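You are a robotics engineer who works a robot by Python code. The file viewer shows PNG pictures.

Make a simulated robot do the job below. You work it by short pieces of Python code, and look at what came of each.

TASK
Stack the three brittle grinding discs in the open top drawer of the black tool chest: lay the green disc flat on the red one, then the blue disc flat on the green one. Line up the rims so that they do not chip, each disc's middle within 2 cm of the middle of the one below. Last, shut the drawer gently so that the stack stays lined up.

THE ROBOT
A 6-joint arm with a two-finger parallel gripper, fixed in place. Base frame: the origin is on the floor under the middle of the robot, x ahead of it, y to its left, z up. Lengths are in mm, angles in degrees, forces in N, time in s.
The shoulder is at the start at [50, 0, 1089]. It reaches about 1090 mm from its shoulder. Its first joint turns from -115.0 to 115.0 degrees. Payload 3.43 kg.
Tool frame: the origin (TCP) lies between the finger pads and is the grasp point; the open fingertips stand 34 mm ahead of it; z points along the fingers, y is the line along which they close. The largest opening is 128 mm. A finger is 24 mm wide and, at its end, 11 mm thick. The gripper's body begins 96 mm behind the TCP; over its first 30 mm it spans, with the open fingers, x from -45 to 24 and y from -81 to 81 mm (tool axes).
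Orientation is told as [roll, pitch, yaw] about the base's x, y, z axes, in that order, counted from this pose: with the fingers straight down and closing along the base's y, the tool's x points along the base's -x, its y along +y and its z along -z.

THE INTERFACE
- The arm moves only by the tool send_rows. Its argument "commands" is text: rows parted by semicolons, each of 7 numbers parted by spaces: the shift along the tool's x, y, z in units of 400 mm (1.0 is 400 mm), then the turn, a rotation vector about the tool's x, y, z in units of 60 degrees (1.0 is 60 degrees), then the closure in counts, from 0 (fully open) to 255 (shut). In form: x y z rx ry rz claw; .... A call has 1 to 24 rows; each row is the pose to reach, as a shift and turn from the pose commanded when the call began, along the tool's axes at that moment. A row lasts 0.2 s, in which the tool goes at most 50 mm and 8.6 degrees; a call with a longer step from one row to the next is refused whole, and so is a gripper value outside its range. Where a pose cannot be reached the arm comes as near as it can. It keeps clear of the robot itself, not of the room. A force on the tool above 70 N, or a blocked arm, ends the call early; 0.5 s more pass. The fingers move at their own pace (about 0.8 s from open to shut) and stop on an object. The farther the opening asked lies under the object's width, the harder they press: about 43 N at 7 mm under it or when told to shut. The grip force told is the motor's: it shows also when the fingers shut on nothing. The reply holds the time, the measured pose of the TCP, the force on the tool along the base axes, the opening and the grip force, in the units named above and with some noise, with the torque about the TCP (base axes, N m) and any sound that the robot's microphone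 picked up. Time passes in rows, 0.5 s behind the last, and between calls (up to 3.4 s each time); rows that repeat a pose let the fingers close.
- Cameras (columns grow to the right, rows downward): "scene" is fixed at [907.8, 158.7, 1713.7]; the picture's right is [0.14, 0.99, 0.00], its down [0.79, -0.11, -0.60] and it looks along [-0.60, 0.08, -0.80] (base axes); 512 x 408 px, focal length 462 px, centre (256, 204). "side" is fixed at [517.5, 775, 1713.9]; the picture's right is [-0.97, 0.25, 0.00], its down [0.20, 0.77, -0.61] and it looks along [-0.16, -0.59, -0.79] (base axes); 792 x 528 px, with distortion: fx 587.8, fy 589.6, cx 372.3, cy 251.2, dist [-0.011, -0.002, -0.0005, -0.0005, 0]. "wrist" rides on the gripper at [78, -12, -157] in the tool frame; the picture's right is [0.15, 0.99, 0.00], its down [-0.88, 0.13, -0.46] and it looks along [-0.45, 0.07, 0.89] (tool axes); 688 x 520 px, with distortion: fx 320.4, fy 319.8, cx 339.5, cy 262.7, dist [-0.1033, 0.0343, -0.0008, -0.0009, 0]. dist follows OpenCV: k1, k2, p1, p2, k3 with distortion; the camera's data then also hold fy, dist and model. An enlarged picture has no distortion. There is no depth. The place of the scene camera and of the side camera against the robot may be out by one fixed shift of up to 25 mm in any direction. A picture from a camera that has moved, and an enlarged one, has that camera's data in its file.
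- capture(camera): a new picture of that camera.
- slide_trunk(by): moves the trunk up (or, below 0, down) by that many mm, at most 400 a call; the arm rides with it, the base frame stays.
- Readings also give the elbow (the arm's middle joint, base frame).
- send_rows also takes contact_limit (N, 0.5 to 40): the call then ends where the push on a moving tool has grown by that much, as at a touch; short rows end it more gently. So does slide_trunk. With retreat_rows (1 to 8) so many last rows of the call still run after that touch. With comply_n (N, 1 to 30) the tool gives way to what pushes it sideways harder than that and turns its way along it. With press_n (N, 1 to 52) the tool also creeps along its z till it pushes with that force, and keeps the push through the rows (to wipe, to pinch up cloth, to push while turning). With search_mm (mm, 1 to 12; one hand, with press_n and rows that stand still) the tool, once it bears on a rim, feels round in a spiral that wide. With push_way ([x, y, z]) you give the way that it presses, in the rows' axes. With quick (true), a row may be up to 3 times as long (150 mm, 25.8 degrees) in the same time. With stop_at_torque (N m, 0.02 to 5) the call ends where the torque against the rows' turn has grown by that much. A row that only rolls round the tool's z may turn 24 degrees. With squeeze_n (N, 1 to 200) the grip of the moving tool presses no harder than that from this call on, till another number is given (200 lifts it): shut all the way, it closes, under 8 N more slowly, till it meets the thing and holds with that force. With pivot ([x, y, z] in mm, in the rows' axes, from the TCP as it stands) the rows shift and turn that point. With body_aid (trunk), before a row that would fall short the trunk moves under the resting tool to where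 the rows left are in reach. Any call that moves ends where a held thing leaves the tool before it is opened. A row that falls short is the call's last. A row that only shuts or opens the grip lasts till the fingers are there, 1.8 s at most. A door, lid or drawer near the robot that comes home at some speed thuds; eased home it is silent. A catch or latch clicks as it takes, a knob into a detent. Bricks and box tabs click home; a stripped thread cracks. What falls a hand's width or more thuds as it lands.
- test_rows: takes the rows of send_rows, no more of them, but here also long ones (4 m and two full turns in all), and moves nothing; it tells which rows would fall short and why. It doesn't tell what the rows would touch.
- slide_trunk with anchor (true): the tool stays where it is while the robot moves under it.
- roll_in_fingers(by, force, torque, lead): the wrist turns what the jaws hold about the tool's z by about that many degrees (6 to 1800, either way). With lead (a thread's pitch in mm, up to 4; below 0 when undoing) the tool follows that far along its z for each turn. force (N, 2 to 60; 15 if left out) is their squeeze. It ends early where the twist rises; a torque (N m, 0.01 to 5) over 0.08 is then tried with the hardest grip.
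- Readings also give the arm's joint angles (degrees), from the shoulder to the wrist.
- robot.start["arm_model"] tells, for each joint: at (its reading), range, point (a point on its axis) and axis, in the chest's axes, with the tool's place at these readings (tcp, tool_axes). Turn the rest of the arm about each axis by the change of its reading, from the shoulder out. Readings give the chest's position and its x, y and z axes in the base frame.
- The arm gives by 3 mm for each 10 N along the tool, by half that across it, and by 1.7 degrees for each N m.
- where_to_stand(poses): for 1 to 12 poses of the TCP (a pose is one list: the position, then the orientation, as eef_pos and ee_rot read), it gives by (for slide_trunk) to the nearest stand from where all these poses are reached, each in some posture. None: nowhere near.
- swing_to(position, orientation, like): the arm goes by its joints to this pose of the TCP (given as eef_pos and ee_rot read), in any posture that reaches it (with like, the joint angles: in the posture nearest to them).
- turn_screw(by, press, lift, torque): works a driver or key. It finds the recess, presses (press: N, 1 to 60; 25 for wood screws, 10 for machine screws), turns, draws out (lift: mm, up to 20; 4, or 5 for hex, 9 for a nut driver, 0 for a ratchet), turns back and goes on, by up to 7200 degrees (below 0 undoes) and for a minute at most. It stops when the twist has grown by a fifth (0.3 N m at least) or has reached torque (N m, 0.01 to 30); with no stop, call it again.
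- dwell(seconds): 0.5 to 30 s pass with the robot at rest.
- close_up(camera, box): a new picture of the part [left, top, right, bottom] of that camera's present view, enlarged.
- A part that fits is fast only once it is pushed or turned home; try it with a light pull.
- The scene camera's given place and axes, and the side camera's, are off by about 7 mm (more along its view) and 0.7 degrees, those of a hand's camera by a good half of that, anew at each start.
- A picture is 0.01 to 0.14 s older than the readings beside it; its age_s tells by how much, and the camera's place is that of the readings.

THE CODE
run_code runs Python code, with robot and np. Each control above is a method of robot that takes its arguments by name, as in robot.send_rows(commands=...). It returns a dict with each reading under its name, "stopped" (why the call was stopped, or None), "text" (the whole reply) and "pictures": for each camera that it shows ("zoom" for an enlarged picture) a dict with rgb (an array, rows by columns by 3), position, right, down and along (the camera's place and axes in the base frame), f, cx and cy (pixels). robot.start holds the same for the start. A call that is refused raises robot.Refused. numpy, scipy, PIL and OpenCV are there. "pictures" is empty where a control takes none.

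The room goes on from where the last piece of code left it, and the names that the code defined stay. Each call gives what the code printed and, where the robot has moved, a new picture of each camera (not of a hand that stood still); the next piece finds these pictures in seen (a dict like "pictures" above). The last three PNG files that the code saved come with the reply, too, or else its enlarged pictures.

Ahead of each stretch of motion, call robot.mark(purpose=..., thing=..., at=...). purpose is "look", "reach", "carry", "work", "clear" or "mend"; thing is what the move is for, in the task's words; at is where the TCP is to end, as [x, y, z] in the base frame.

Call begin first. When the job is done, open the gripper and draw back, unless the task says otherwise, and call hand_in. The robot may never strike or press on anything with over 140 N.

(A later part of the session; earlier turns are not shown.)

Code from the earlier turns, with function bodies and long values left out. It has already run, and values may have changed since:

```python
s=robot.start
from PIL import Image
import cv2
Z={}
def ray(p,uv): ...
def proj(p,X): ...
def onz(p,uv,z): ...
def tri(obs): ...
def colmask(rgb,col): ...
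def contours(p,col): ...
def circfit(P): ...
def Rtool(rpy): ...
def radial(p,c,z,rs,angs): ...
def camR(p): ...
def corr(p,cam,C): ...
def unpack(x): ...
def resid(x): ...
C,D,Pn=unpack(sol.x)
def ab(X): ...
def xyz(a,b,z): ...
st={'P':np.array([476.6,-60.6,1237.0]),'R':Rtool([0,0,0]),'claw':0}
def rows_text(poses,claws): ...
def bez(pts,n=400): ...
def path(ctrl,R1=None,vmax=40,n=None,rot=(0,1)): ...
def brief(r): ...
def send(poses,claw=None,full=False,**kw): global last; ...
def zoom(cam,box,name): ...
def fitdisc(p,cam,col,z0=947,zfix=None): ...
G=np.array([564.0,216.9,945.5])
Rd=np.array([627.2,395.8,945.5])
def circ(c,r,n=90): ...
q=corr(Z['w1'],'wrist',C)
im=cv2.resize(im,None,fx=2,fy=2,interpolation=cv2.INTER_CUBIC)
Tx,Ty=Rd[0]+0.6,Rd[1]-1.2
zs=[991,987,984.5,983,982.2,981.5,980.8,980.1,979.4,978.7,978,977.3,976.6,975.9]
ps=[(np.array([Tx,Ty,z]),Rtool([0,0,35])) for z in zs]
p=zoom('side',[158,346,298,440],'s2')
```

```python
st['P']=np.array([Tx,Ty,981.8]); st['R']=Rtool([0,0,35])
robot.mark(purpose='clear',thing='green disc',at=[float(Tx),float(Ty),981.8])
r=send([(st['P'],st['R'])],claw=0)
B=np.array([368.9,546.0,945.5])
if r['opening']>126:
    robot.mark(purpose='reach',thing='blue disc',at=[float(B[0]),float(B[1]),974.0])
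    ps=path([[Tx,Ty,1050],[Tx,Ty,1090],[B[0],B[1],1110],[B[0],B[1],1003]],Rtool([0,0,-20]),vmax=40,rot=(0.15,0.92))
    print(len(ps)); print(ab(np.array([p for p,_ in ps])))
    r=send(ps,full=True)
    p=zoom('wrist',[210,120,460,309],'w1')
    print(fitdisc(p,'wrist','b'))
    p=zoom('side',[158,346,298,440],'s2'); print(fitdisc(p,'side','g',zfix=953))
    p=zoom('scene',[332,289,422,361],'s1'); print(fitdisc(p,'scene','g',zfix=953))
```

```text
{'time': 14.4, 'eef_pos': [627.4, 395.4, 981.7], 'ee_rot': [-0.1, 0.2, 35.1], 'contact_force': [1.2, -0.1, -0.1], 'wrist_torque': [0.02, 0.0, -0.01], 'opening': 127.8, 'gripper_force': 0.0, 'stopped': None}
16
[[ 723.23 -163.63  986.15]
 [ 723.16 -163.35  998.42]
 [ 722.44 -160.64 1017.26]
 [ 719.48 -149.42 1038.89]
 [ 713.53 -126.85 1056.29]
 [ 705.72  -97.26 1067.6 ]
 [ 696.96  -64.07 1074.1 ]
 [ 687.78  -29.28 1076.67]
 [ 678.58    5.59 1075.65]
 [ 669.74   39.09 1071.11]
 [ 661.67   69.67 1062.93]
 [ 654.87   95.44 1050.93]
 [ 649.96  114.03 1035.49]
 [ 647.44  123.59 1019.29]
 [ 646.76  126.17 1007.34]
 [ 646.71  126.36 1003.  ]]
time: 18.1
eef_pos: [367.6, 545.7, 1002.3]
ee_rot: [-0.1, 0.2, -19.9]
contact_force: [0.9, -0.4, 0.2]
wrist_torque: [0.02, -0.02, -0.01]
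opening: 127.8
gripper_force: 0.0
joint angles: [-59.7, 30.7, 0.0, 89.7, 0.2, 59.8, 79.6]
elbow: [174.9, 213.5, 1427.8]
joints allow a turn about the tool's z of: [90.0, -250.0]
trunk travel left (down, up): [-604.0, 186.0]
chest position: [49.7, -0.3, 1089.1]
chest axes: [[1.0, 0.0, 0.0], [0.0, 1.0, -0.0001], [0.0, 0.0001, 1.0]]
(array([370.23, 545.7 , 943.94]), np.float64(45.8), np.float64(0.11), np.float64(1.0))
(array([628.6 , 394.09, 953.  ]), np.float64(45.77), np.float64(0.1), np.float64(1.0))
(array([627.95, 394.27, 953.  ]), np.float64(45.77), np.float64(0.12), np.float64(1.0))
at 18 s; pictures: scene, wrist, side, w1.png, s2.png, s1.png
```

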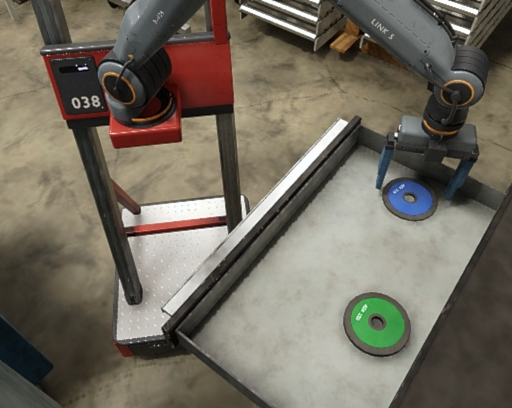

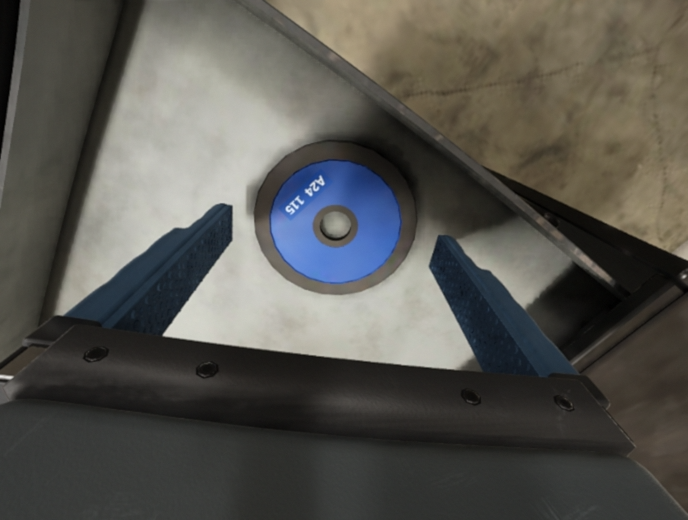

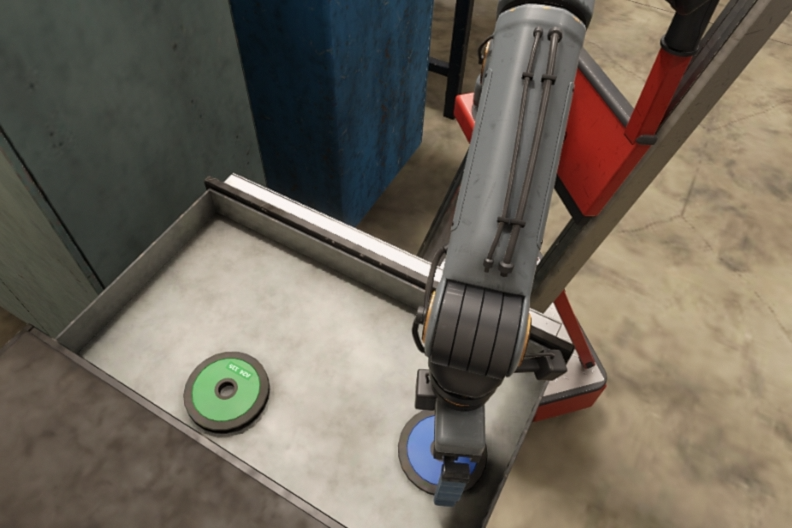

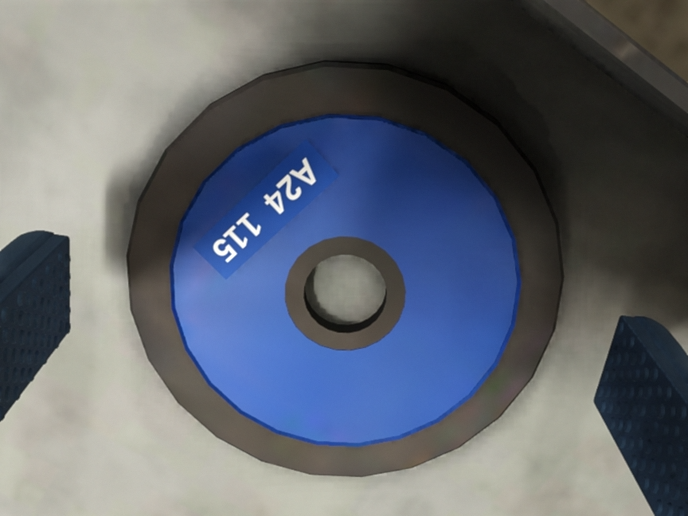

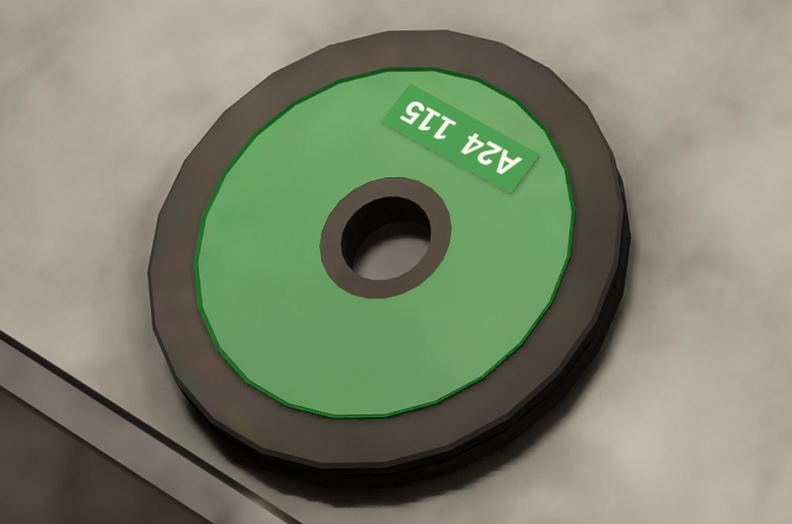

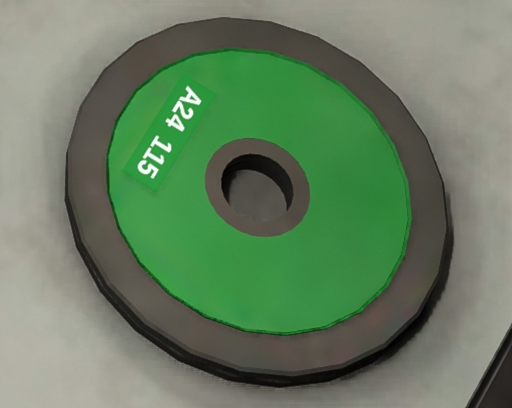

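```python
B=np.array([369.8,545.7,945.5])
zs=[996,988,982,978.5,976.8,975.7,974.9,974.2,973.5,972.8,972.1,971.4,970.7,970]
ps=[(np.array([B[0],B[1],z]),Rtool([0,0,-20])) for z in zs]
robot.mark(purpose='reach',thing='blue disc',at=[float(B[0]),float(B[1]),974.0])
r=send(ps,contact_limit=3)
zc=r['eef_pos'][2]
fb=fitdisc(robot.capture(camera='wrist')['pictures']['wrist'],'wrist','b'); print(fb)
if r['stopped'] and zc<975.6 and np.linalg.norm(fb[0][:2]-r['eef_pos'][:2])<4:
    st['P']=np.array([B[0],B[1],zc]); st['R']=Rtool([0,0,-20])
    r=send([(st['P']+[0,0,0.3],st['R'])]*2,claw=255,squeeze_n=15)
    p=zoom('wrist',[210,130,460,319],'w1'); print(fitdisc(p,'wrist','b'))
    p=zoom('scene',[355,153,465,241],'s1')
```

```text
{'time': 20.7, 'eef_pos': [369.8, 546.5, 973.4], 'ee_rot': [0.0, 0.2, -19.9], 'contact_force': [-0.2, -0.8, 0.2], 'wrist_torque': [0.03, 0.0, 0.01], 'opening': 127.6, 'gripper_force': 0.1, 'stopped': "stopped in row 10: the force on the tool changed by as much as was asked; the commanded pose now lies on the row's line, as far along as the tool got"}
(array([370.27, 546.74, 942.96]), np.float64(45.8), np.float64(0.17), np.float64(0.99))
{'time': 22.5, 'eef_pos': [369.8, 546.9, 973.4], 'ee_rot': [0.0, 0.1, -19.9], 'contact_force': [0.9, 0.1, 0.4], 'wrist_torque': [0.02, 0.03, -0.01], 'opening': 114.7, 'gripper_force': 12.9, 'stopped': None}
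(array([370.51, 547.48, 943.34]), np.float64(45.8), np.float64(0.12), np.float64(1.0))
at 23 s; pictures: scene, wrist, side, w1.png, s1.png
```

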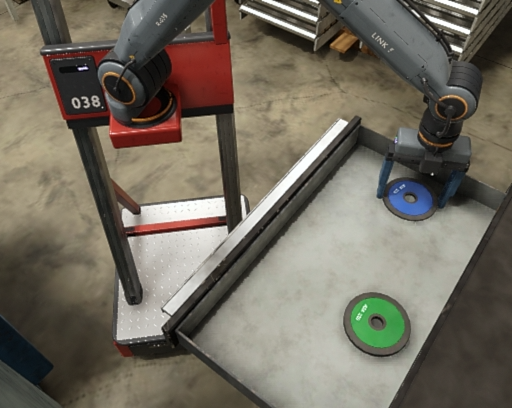

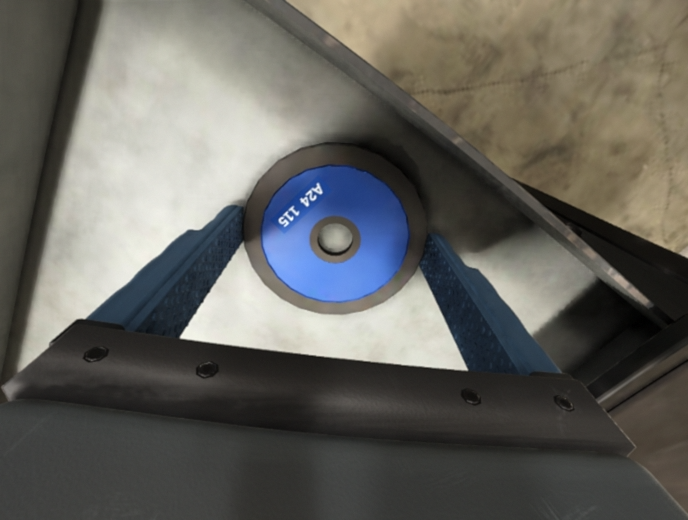

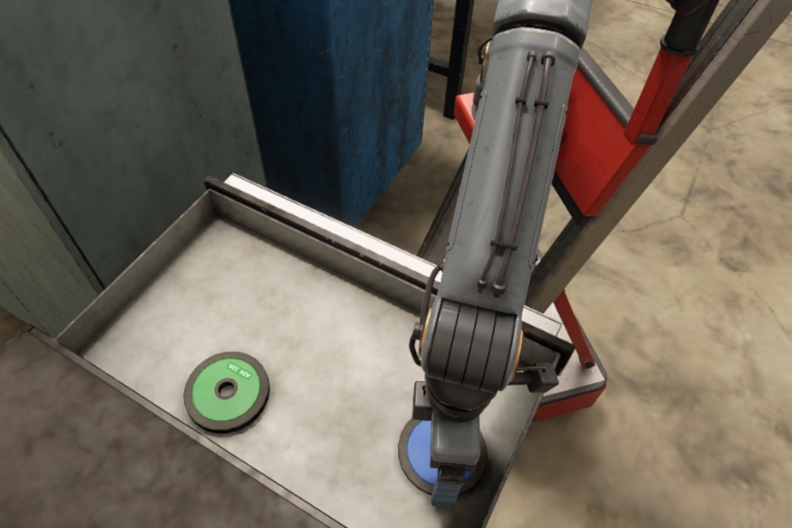

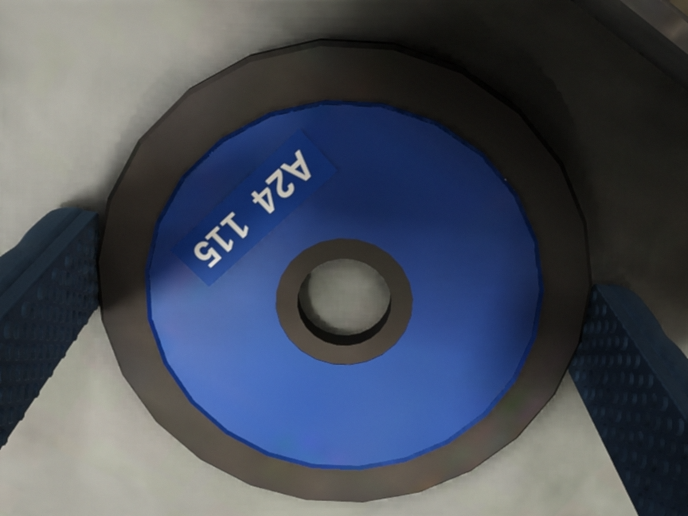

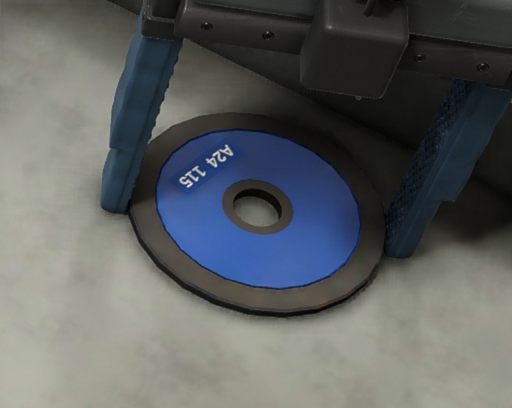

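```python
Ux,Uy=628.5,395.5
robot.mark(purpose='carry',thing='blue disc',at=[Ux,Uy,988.0])
ps=path([[B[0],B[1],1055],[Ux-10,Uy-10,1055],[Ux,Uy,1001]],Rtool([0,0,35]),vmax=32,rot=(0.08,0.85))
print(len(ps)); print(ab(np.array([p for p,_ in ps])))
r=send(ps,full=True)
p=zoom('wrist',[210,110,460,329],'w1'); fb=fitdisc(p,'wrist','b'); print(fb)
zt=946.6+r['eef_pos'][2]-973.6
p=zoom('side',[138,326,318,446],'s2'); print(fitdisc(p,'side','b',z0=zt,zfix=zt))
p=zoom('scene',[322,275,442,371],'s1'); print(fitdisc(p,'scene','b',z0=zt,zfix=zt))
```

```text
16
[[ 647.18  125.3   977.48]
 [ 647.82  122.4   987.71]
 [ 649.98  112.63 1000.87]
 [ 653.84   95.31 1013.02]
 [ 659.03   72.34 1022.77]
 [ 665.19   45.52 1030.05]
 [ 672.01   16.27 1035.02]
 [ 679.28  -14.19 1037.84]
 [ 686.77  -44.72 1038.59]
 [ 694.27  -74.21 1037.37]
 [ 701.58 -101.55 1034.21]
 [ 708.47 -125.57 1029.11]
 [ 714.72 -144.94 1022.06]
 [ 719.93 -157.93 1013.23]
 [ 723.32 -163.05 1004.6 ]
 [ 724.36 -163.49 1001.  ]]
time: 26.1
eef_pos: [628.5, 395.3, 1001.0]
ee_rot: [0.0, -0.1, 34.9]
contact_force: [0.2, 0.6, -0.7]
wrist_torque: [-0.01, -0.03, -0.01]
opening: 114.7
gripper_force: 12.6
joint angles: [-34.3, 39.9, 0.0, 74.1, -0.1, 66.1, -0.6]
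elbow: [297.5, 170.5, 1384.4]
joints allow a turn about the tool's z of: [170.0, -170.0]
trunk travel left (down, up): [-604.0, 186.0]
chest position: [49.7, -0.3, 1089.1]
chest axes: [[1.0, 0.0, 0.0], [0.0, 1.0, -0.0001], [0.0, 0.0001, 1.0]]
(array([628.45, 394.56, 969.7 ]), np.float64(45.8), np.float64(0.12), np.float64(1.0))
(array([630.28, 393.28, 974.  ]), np.float64(45.14), np.float64(0.15), np.float64(0.57))
(array([630.35, 392.58, 974.  ]), np.float64(44.95), np.float64(0.15), np.float64(0.59))
at 26 s; pictures: scene, wrist, side, w1.png, s2.png, s1.png
```

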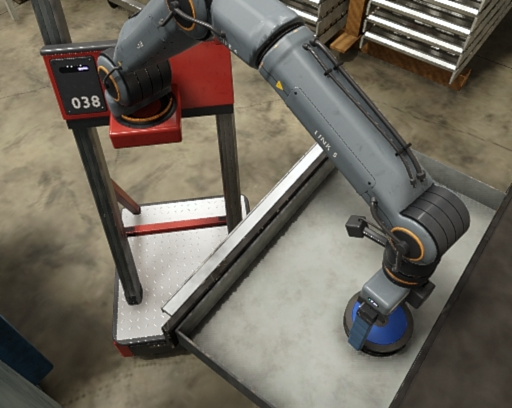

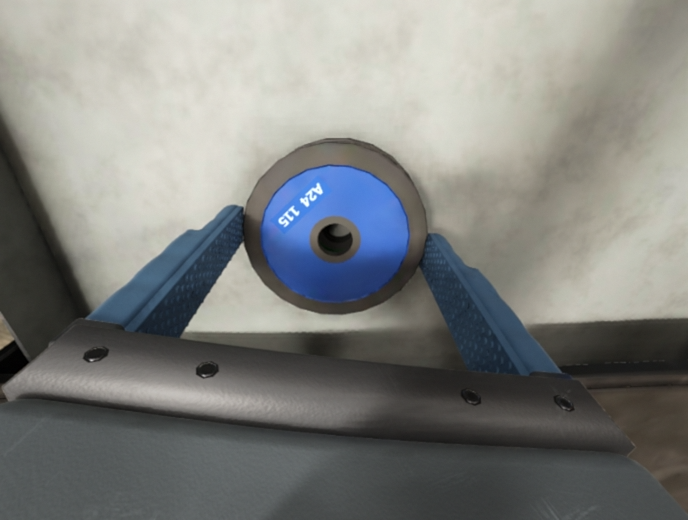

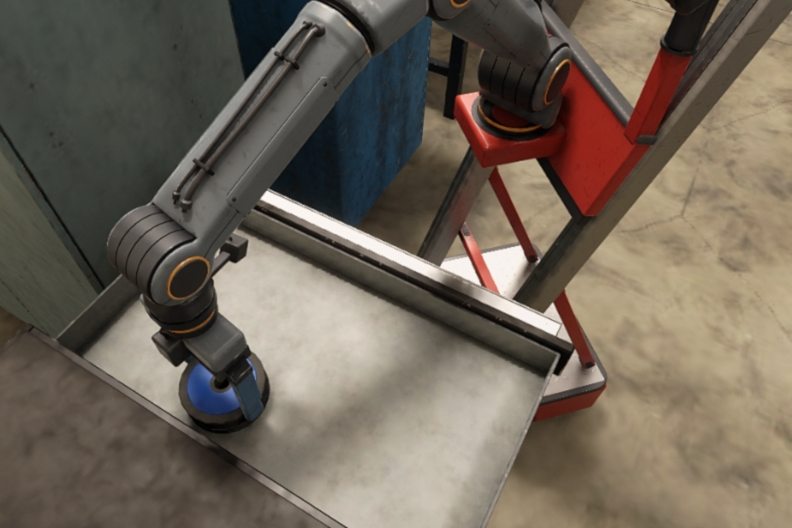

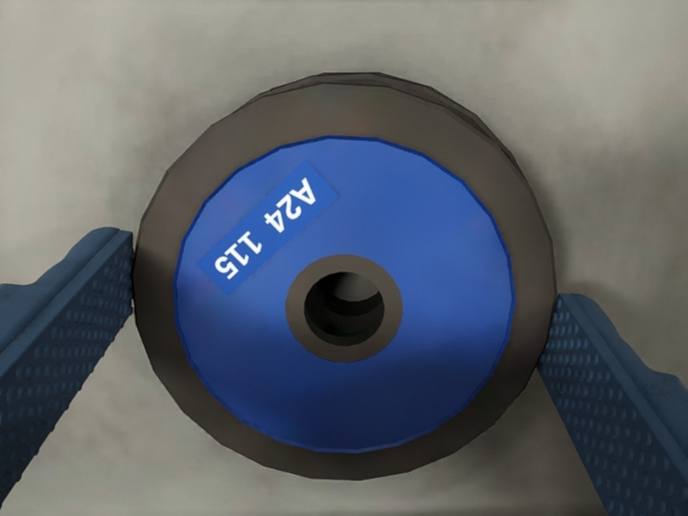

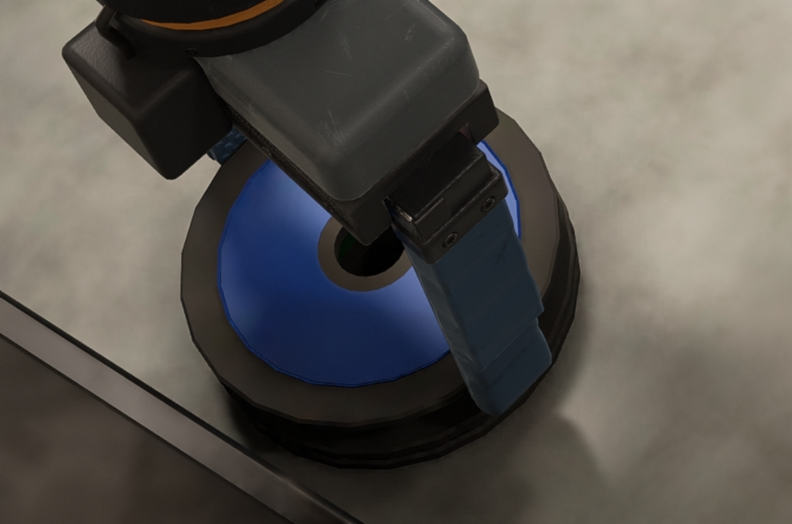

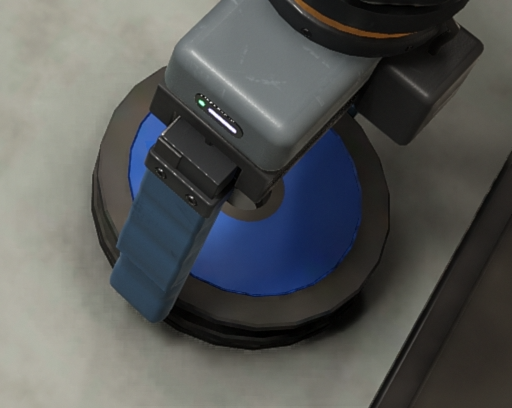

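```python
Ux,Uy=627.6,396.0
zs=[997,993,990.5,989.2,988.4,987.7,987,986.3,985.6,984.9,984.2,983.5,982.8,982.1]
ps=[(np.array([Ux,Uy,z]),Rtool([0,0,35])) for z in zs]
robot.mark(purpose='carry',thing='blue disc',at=[Ux,Uy,987.0])
r=send(ps,contact_limit=2.5,full=True)
print(fitdisc(robot.capture(camera='wrist')['pictures']['wrist'],'wrist','b'))
p=zoom('side',[148,336,298,440],'s2'); print(fitdisc(p,'side','b',z0=959.4,zfix=959.4))
p=zoom('scene',[332,284,427,361],'s1'); print(fitdisc(p,'scene','b',z0=959.4,zfix=959.4))
```

```text
time: 28.5
eef_pos: [626.7, 396.5, 988.8]
ee_rot: [0.0, -0.1, 34.9]
contact_force: [-0.1, -0.5, 0.4]
wrist_torque: [0.01, 0.01, 0.0]
opening: 114.7
gripper_force: 13.0
joint angles: [-34.5, 40.4, 0.0, 75.1, -0.1, 64.6, -0.4]
elbow: [301.8, 172.0, 1382.8]
joints allow a turn about the tool's z of: [170.0, -170.0]
trunk travel left (down, up): [-604.0, 186.0]
chest position: [49.7, -0.3, 1089.1]
chest axes: [[1.0, 0.0, 0.0], [0.0, 1.0, -0.0001], [0.0, 0.0001, 1.0]]
stopped in row 9: the force on the tool changed by as much as was asked; the commanded pose now lies on the row's line, as far along as the tool got
(array([627.21, 395.59, 957.87]), np.float64(45.81), np.float64(0.2), np.float64(0.97))
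(array([628.32, 393.82, 959.4 ]), np.float64(45.27), np.float64(0.11), np.float64(0.58))
(array([627.25, 394.57, 959.4 ]), np.float64(45.26), np.float64(0.13), np.float64(0.59))
at 28 s; pictures: scene, wrist, side, s2.png, s1.png
```

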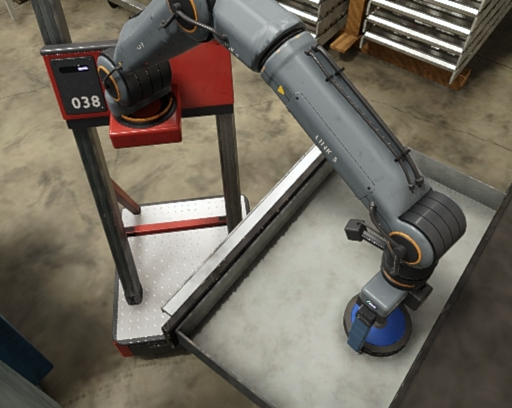

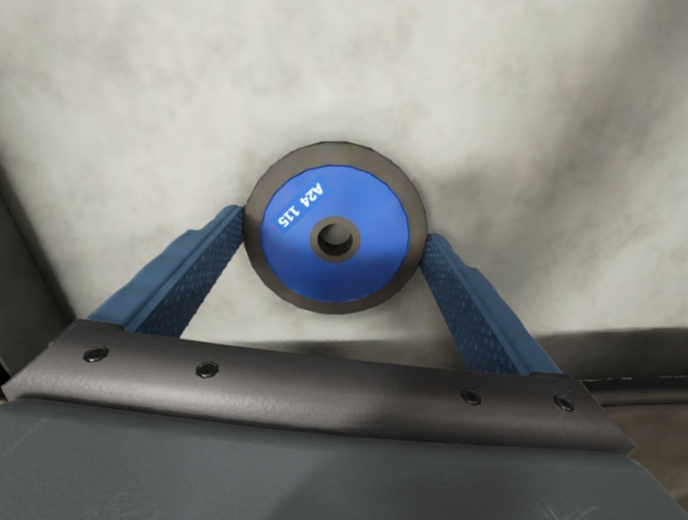

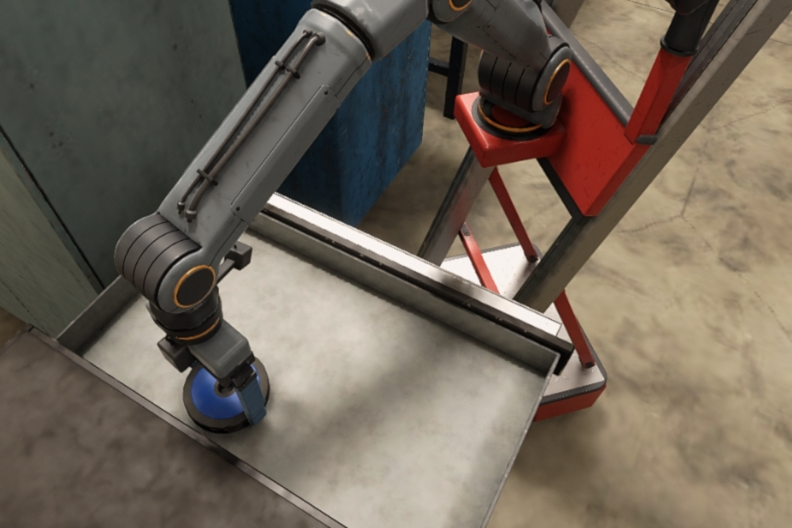

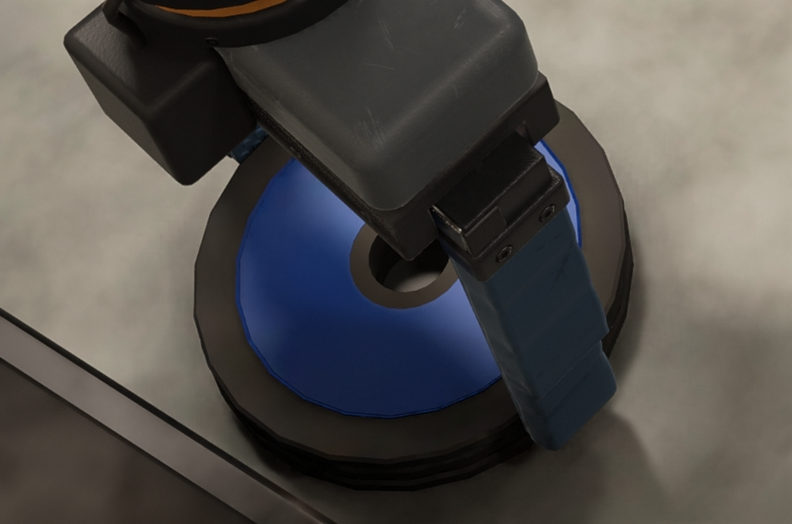

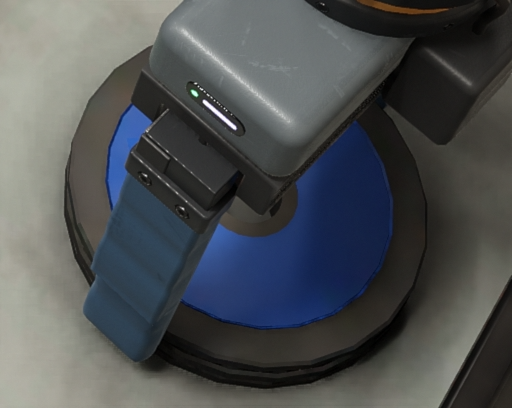

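```python
st['P']=np.array([Ux,Uy,988.6]); st['R']=Rtool([0,0,35])
bP=-92.; zP=1007.
T=xyz(390,bP,zP)
ctrl=[[Ux,Uy,1075],xyz(715,-160,1120),xyz(385,bP,1150),xyz(375,bP,1110),T]
ps=path(ctrl,Rtool([0,0,44.9]),vmax=42,rot=(0.12,0.7))
A=ab(np.array([p for p,_ in ps])); print(len(ps)); print(A)
cur=ab(bez([st['P']]+ctrl)); m=(cur[:,0]>402)&(cur[:,0]<500); clear=cur[m,2].min()-34; print('tip z min over the front',clear)
t=robot.test_rows(commands=rows_text(ps,[0]*len(ps)))['text']; print(t)
if clear>1020 and 'every row' in t:
    robot.mark(purpose='clear',thing='blue disc',at=[Ux,Uy,988.6])
    r=send([(st['P'],st['R'])],claw=0)
    if r['opening']>126:
        robot.mark(purpose='reach',thing='top drawer',at=[float(v) for v in T])
        r=send(ps,full=True)
        p=zoom('side',[148,336,298,440],'s2'); print(fitdisc(p,'side','b',z0=959.4,zfix=959.4))
        p=zoom('scene',[332,284,427,361],'s1'); print(fitdisc(p,'scene','b',z0=959.4,zfix=959.4))
```

```text
18
[[ 724.07 -162.5   992.92]
 [ 723.75 -162.42 1005.2 ]
 [ 721.37 -161.9  1024.29]
 [ 712.14 -159.93 1047.57]
 [ 691.93 -155.69 1069.42]
 [ 662.93 -149.66 1086.4 ]
 [ 628.63 -142.56 1098.87]
 [ 591.22 -134.86 1107.6 ]
 [ 552.21 -126.86 1112.97]
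 [ 512.89 -118.82 1114.92]
 [ 474.55 -110.99 1112.96]
 [ 438.82 -103.68 1105.87]
 [ 408.78  -97.46 1091.13]
 [ 391.08  -93.57 1067.43]
 [ 386.89  -92.27 1042.7 ]
 [ 387.88  -92.02 1023.47]
 [ 389.39  -92.   1011.28]
 [ 390.    -92.   1007.  ]]
tip z min over the front 1051.4767047826795
every row is in reach
{'time': 29.0, 'eef_pos': [626.8, 396.6, 988.6], 'ee_rot': [0.0, -0.1, 34.9], 'contact_force': [0.0, 0.1, 0.5], 'wrist_torque': [-0.01, 0.02, 0.0], 'opening': 128.2, 'gripper_force': 0.0, 'stopped': None}
time: 33.1
eef_pos: [341.2, 209.8, 1006.5]
ee_rot: [-0.1, -0.1, 45.0]
contact_force: [-0.2, -0.4, 0.2]
wrist_torque: [0.03, 0.0, 0.0]
opening: 128.2
gripper_force: 0.1
joint angles: [-36.0, -2.7, 0.0, 135.0, -0.2, 47.6, -8.8]
elbow: [64.5, 13.6, 1510.2]
joints allow a turn about the tool's z of: [180.0, -160.0]
trunk travel left (down, up): [-604.0, 186.0]
chest position: [49.6, -0.4, 1089.1]
chest axes: [[1.0, 0.0, 0.0], [0.0, 1.0, 0.0], [0.0, 0.0, 1.0]]
(array([627.98, 393.97, 959.4 ]), np.float64(45.7), np.float64(0.1), np.float64(1.0))
(array([627.02, 394.65, 959.4 ]), np.float64(45.7), np.float64(0.12), np.float64(1.0))
at 33 s; pictures: scene, wrist, side, s2.png, s1.png
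```

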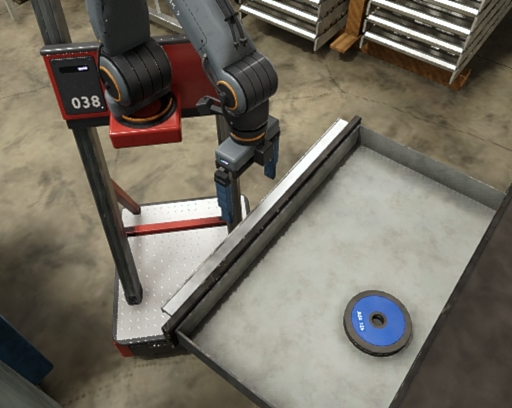

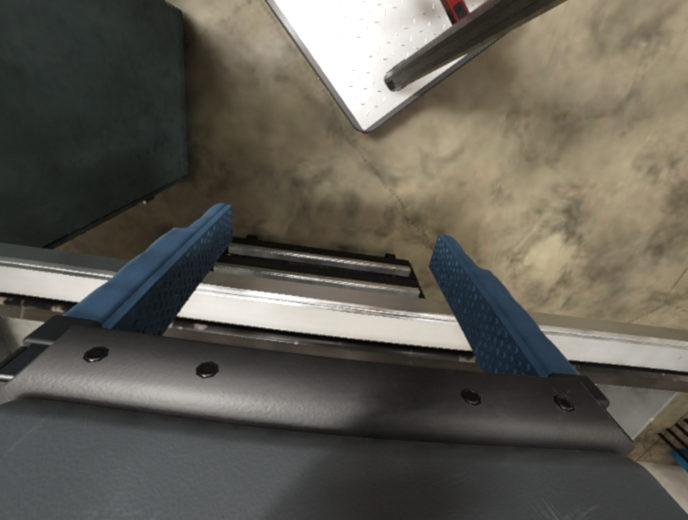

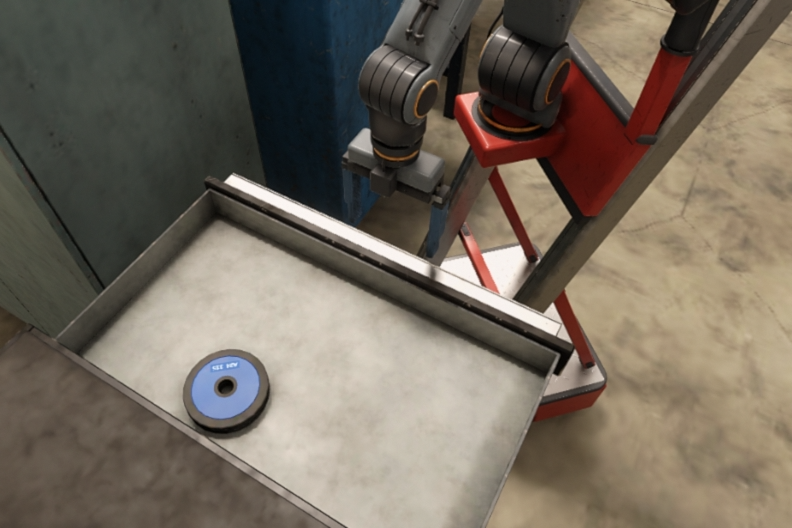

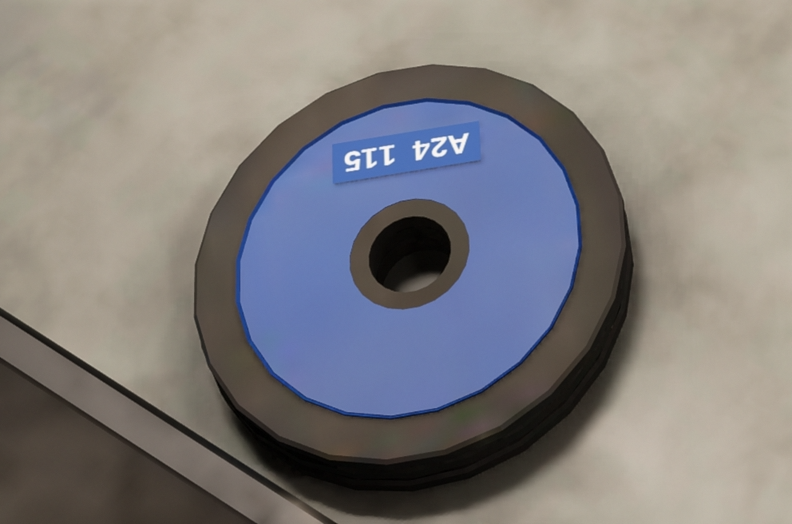

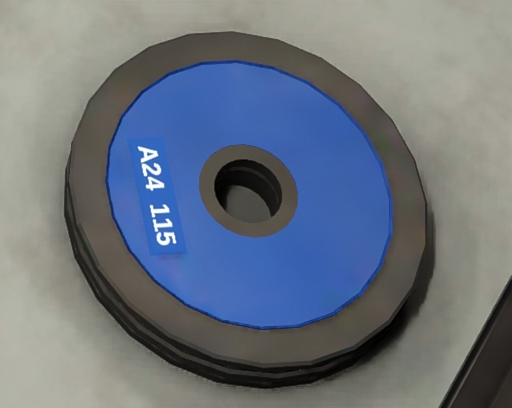

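```python
print('things at the edge of the wrist views, if on the chest top:',ab(onz(corr(seen['wrist'],'wrist',C),[(670,440),(660,470)],1020)),ab(onz(corr(s['pictures']['wrist'],'wrist',C),[(658,478)],1020)))
end=xyz(760,bP,zP)
print(robot.test_rows(commands=rows_text([(xyz(a,bP,zP),st['R']) for a in np.linspace(410,775,12)],[0]*12))['text'])
robot.mark(purpose='work',thing='top drawer',at=[float(v) for v in end])
As=[394,399,404,408,411,414,417,421,426,431,436,441,446,450]
r=send([(xyz(a,bP,zP),st['R']) for a in As],contact_limit=30,full=True)
print(ab(np.array(r['eef_pos'])),ab(np.array(r['contact_force'])))
p=zoom('scene',[340,290,450,378],'s1'); f=fitdisc(p,'scene','b',z0=959.4,zfix=959.4); print(f,ab(f[0]))
p=zoom('side',[330,200,510,320],'s2')
```

```text
things at the edge of the wrist views, if on the chest top: [[ 498.65  186.24 1020.  ]
 [ 536.87  204.23 1020.  ]] [[1255.46 -188.13 1020.  ]]
every row is in reach
time: 36.4
eef_pos: [381.1, 251.1, 1006.8]
ee_rot: [0.0, 0.1, 45.1]
contact_force: [-1.7, -3.1, 0.9]
wrist_torque: [-0.04, -0.05, 0.02]
opening: 128.2
gripper_force: 0.1
joint angles: [-37.2, 4.7, 0.0, 126.7, -0.2, 48.6, -7.7]
elbow: [108.6, 47.0, 1505.0]
joints allow a turn about the tool's z of: [180.0, -160.0]
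trunk travel left (down, up): [-604.0, 186.0]
chest position: [49.6, -0.5, 1089.1]
chest axes: [[1.0, 0.0, 0.0001], [0.0, 1.0, 0.0001], [-0.0001, -0.0001, 1.0]]
[[ 447.19  -91.14 1006.8 ]] [[-3.39 -1.    0.9 ]]
(array([652.67, 420.13, 959.4 ]), np.float64(45.67), np.float64(0.12), np.float64(0.93)) [[ 758.88 -163.11  959.4 ]]
at 36 s; pictures: scene, wrist, side, s1.png, s2.png
```

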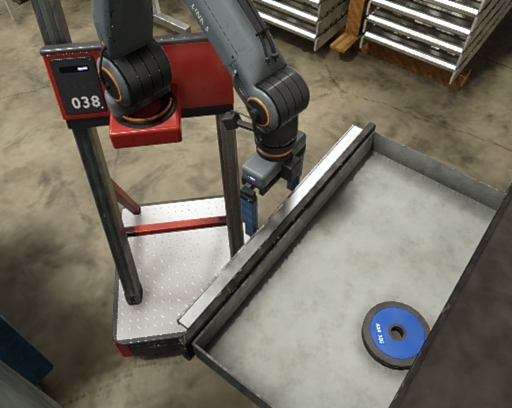

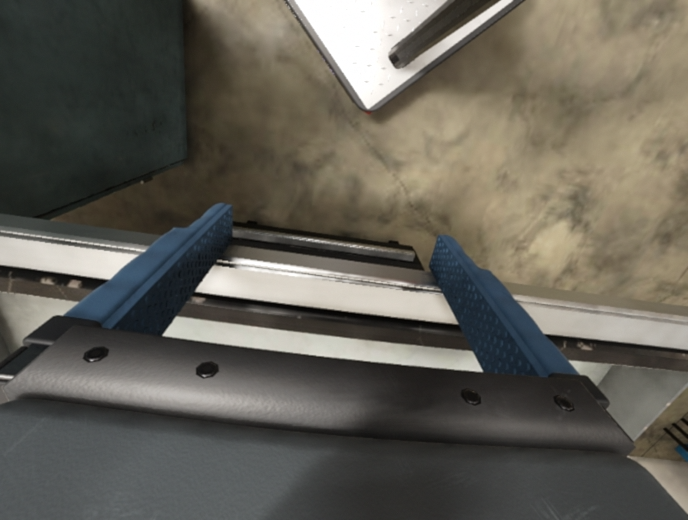

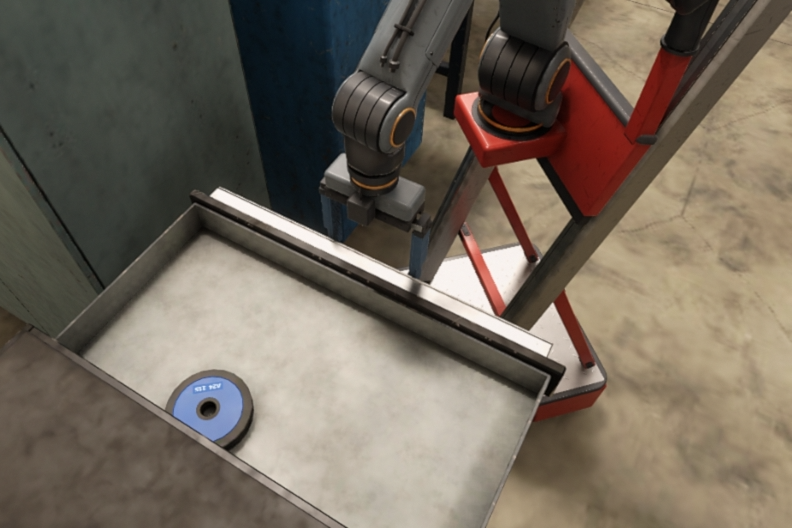

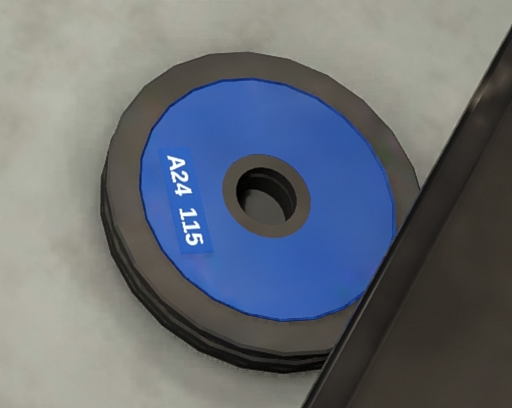

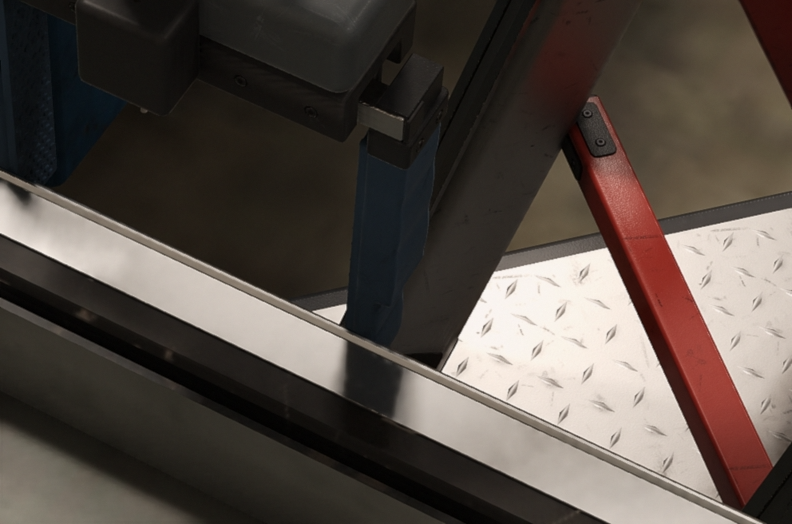

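```python
v=np.r_[0.3,0.55,0.8,np.ones(17),0.85,0.7,0.5,0.35]; As=450+np.cumsum(v)/v.sum()*(700-450)
r=send([(xyz(a,bP,zP),st['R']) for a in As],full=True)
print(ab(np.array(r['eef_pos'])),ab(np.array(r['contact_force'])))
p=zoom('side',[0,280,162,388],'s2')
p=zoom('scene',[422,150,512,222],'s1')
```

```text
time: 41.6
eef_pos: [560.2, 428.8, 1007.0]
ee_rot: [0.0, 0.1, 45.1]
contact_force: [-2.7, -2.5, -0.1]
wrist_torque: [0.02, 0.04, 0.04]
opening: 128.2
gripper_force: 0.1
joint angles: [-40.1, 34.8, 0.0, 82.1, -0.1, 63.2, -4.9]
elbow: [258.2, 176.8, 1408.9]
joints allow a turn about the tool's z of: [170.0, -160.0]
trunk travel left (down, up): [-604.0, 186.0]
chest position: [49.6, -0.4, 1089.1]
chest axes: [[1.0, -0.0001, 0.0], [0.0001, 1.0, 0.0], [0.0, 0.0, 1.0]]
[[ 699.49  -91.69 1007.  ]] [[-3.68  0.14 -0.1 ]]
at 42 s; pictures: scene, wrist, side, s2.png, s1.png
```

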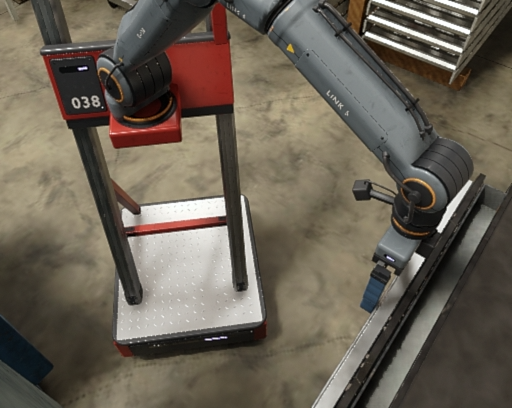

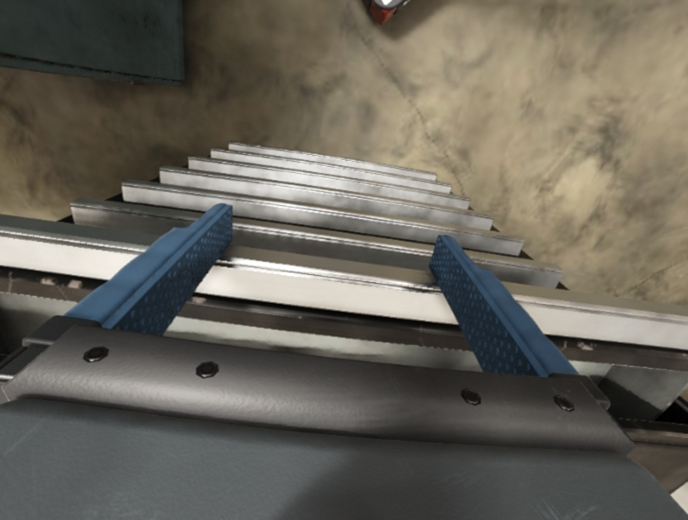

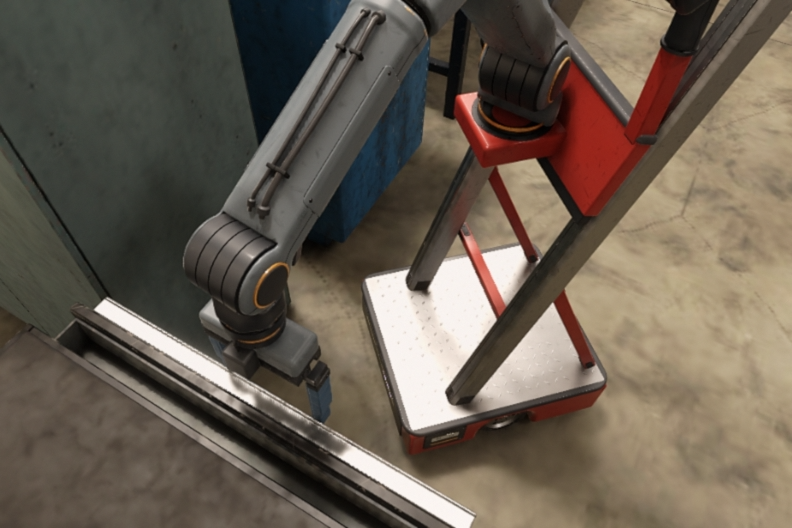

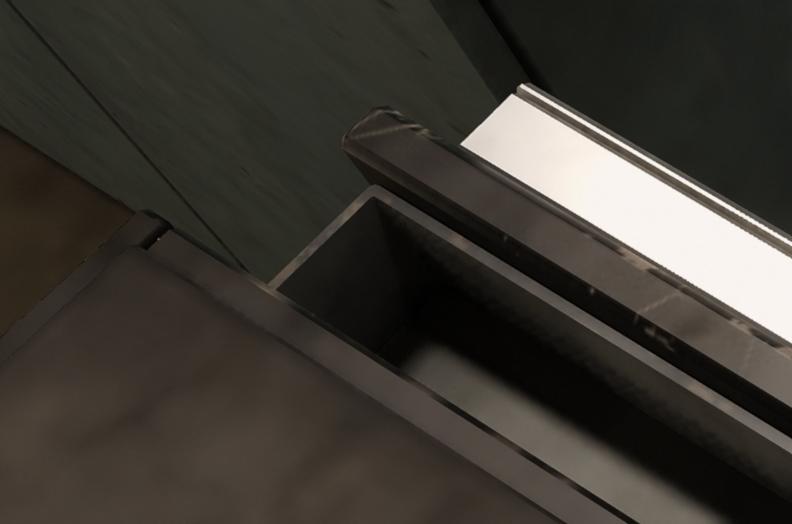

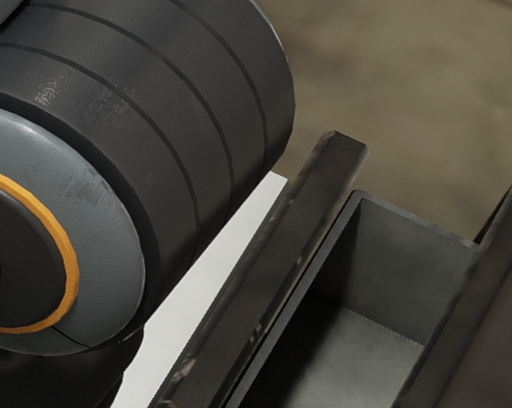

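```python
steps=[3,4,4.5,4.5,4,4,3.5,3,2.5,2.5]+[2]*14
As=700+np.cumsum(steps); print(As)
robot.mark(purpose='work',thing='top drawer',at=[float(v) for v in xyz(741,bP,zP)])
r=send([(xyz(a,bP,zP),st['R']) for a in As],contact_limit=12,full=True)
print(ab(np.array(r['eef_pos'])),ab(np.array(r['contact_force'])))
p=zoom('side',[0,280,162,388],'s2')
p=zoom('scene',[422,150,512,222],'s1')
p=zoom('wrist',[440,160,688,346],'w1')
```

```text
[703.  707.  711.5 716.  720.  724.  727.5 730.5 733.  735.5 737.5 739.5 741.5 743.5 745.5 747.5 749.5 751.5 753.5 755.5 757.5 759.5 761.5 763.5]
time: 45.5
eef_pos: [590.2, 458.5, 1005.9]
ee_rot: [-0.2, 0.3, 45.0]
contact_force: [-0.7, -0.7, -0.8]
wrist_torque: [0.0, 0.04, -0.02]
opening: 128.2
gripper_force: 0.1
joint angles: [-40.4, 41.0, 0.0, 71.4, -0.1, 67.9, -4.6]
elbow: [284.4, 201.2, 1378.4]
joints allow a turn about the tool's z of: [170.0, -160.0]
trunk travel left (down, up): [-604.0, 186.0]
chest position: [49.7, -0.3, 1089.1]
chest axes: [[1.0, 0.0, 0.0], [0.0, 1.0, -0.0001], [0.0, 0.0001, 1.0]]
heard: click
stopped in row 17: the force on the tool changed by as much as was asked; the commanded pose now lies on the row's line, as far along as the tool got
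[[ 741.7   -91.83 1005.9 ]] [[-0.99 -0.   -0.8 ]]
at 45 s; pictures: scene, wrist, side, s2.png, s1.png, w1.png
```

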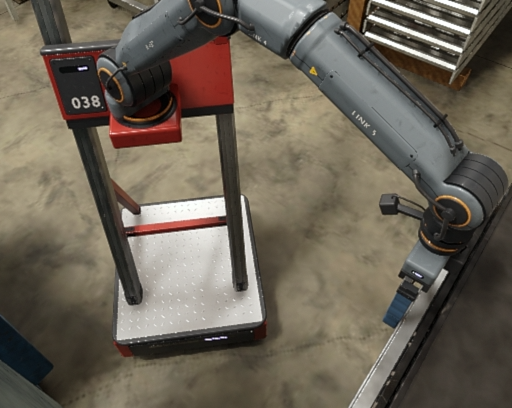

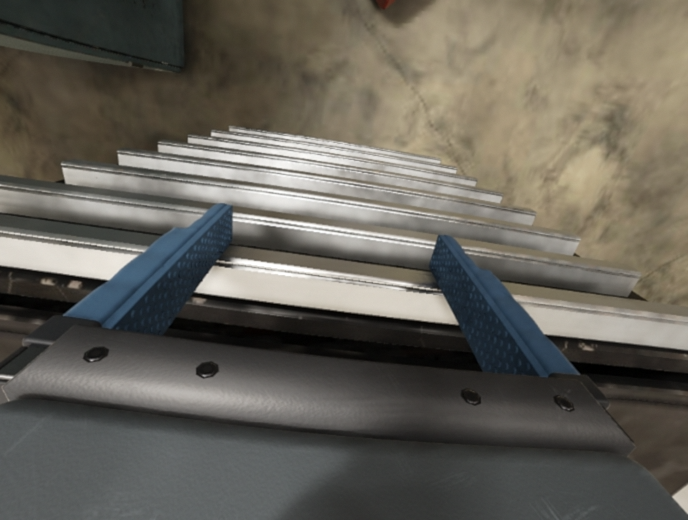

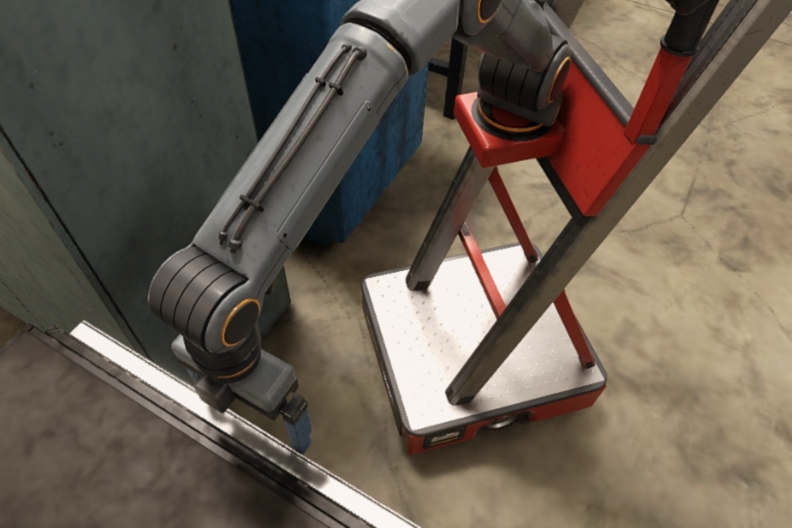

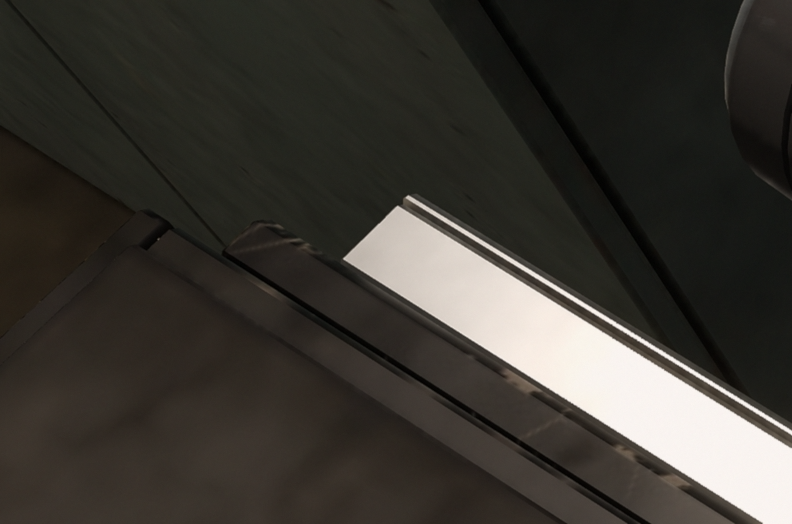

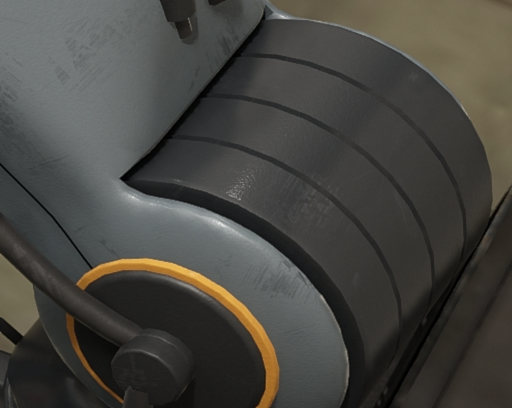

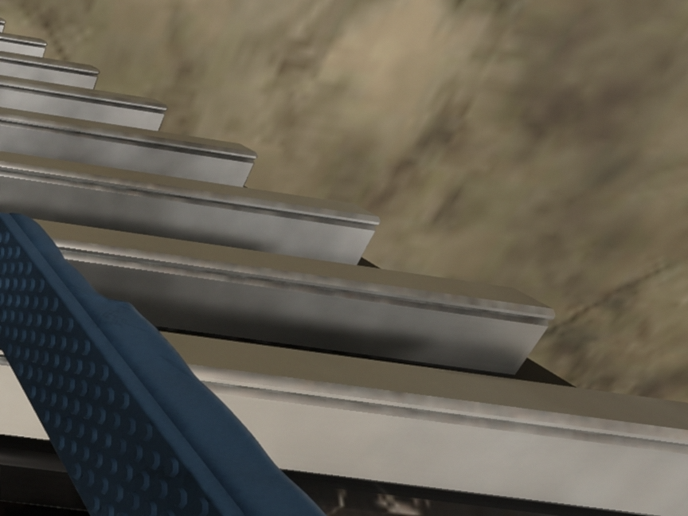

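```python
st['P']=xyz(741.7,bP,zP); st['R']=Rtool([0,0,44.9])
before=Z['s2']['rgb'].copy()
T=xyz(570,bP,1120)
robot.mark(purpose='clear',thing='top drawer',at=[float(v) for v in T])
r=send(path([xyz(650,bP,1015),T],vmax=40),full=True)
p=zoom('side',[0,280,162,388],'s2')
print('handle corner',ab(onz(corr(p,'side',C),[(397,206)],996.7)), 'shift px', cv2.phaseCorrelate(before[150:500,200:650].mean(2),p['rgb'][150:500,200:650].mean(2)))
p=zoom('scene',[422,150,512,222],'s1')
p=zoom('wrist',[380,170,688,401],'w1')
```

```text
time: 47.4
eef_pos: [470.8, 339.6, 1117.5]
ee_rot: [0.0, -0.1, 45.0]
contact_force: [-0.2, -0.7, -0.1]
wrist_torque: [0.01, -0.06, 0.01]
opening: 128.2
gripper_force: 0.1
joint angles: [-39.0, 13.1, 0.0, 98.9, -0.1, 67.9, -6.0]
elbow: [154.2, 83.6, 1490.5]
joints allow a turn about the tool's z of: [170.0, -160.0]
trunk travel left (down, up): [-604.0, 186.0]
chest position: [49.7, -0.3, 1089.1]
chest axes: [[1.0, 0.0, 0.0], [0.0, 1.0, -0.0001], [0.0, 0.0001, 1.0]]
handle corner [[ 759.79 -378.71  996.7 ]] shift px ((-0.0055931326661493586, 0.0012161512143507025), 0.9893085754627376)
at 47 s; pictures: scene, wrist, side, s2.png, s1.png, w1.png
```

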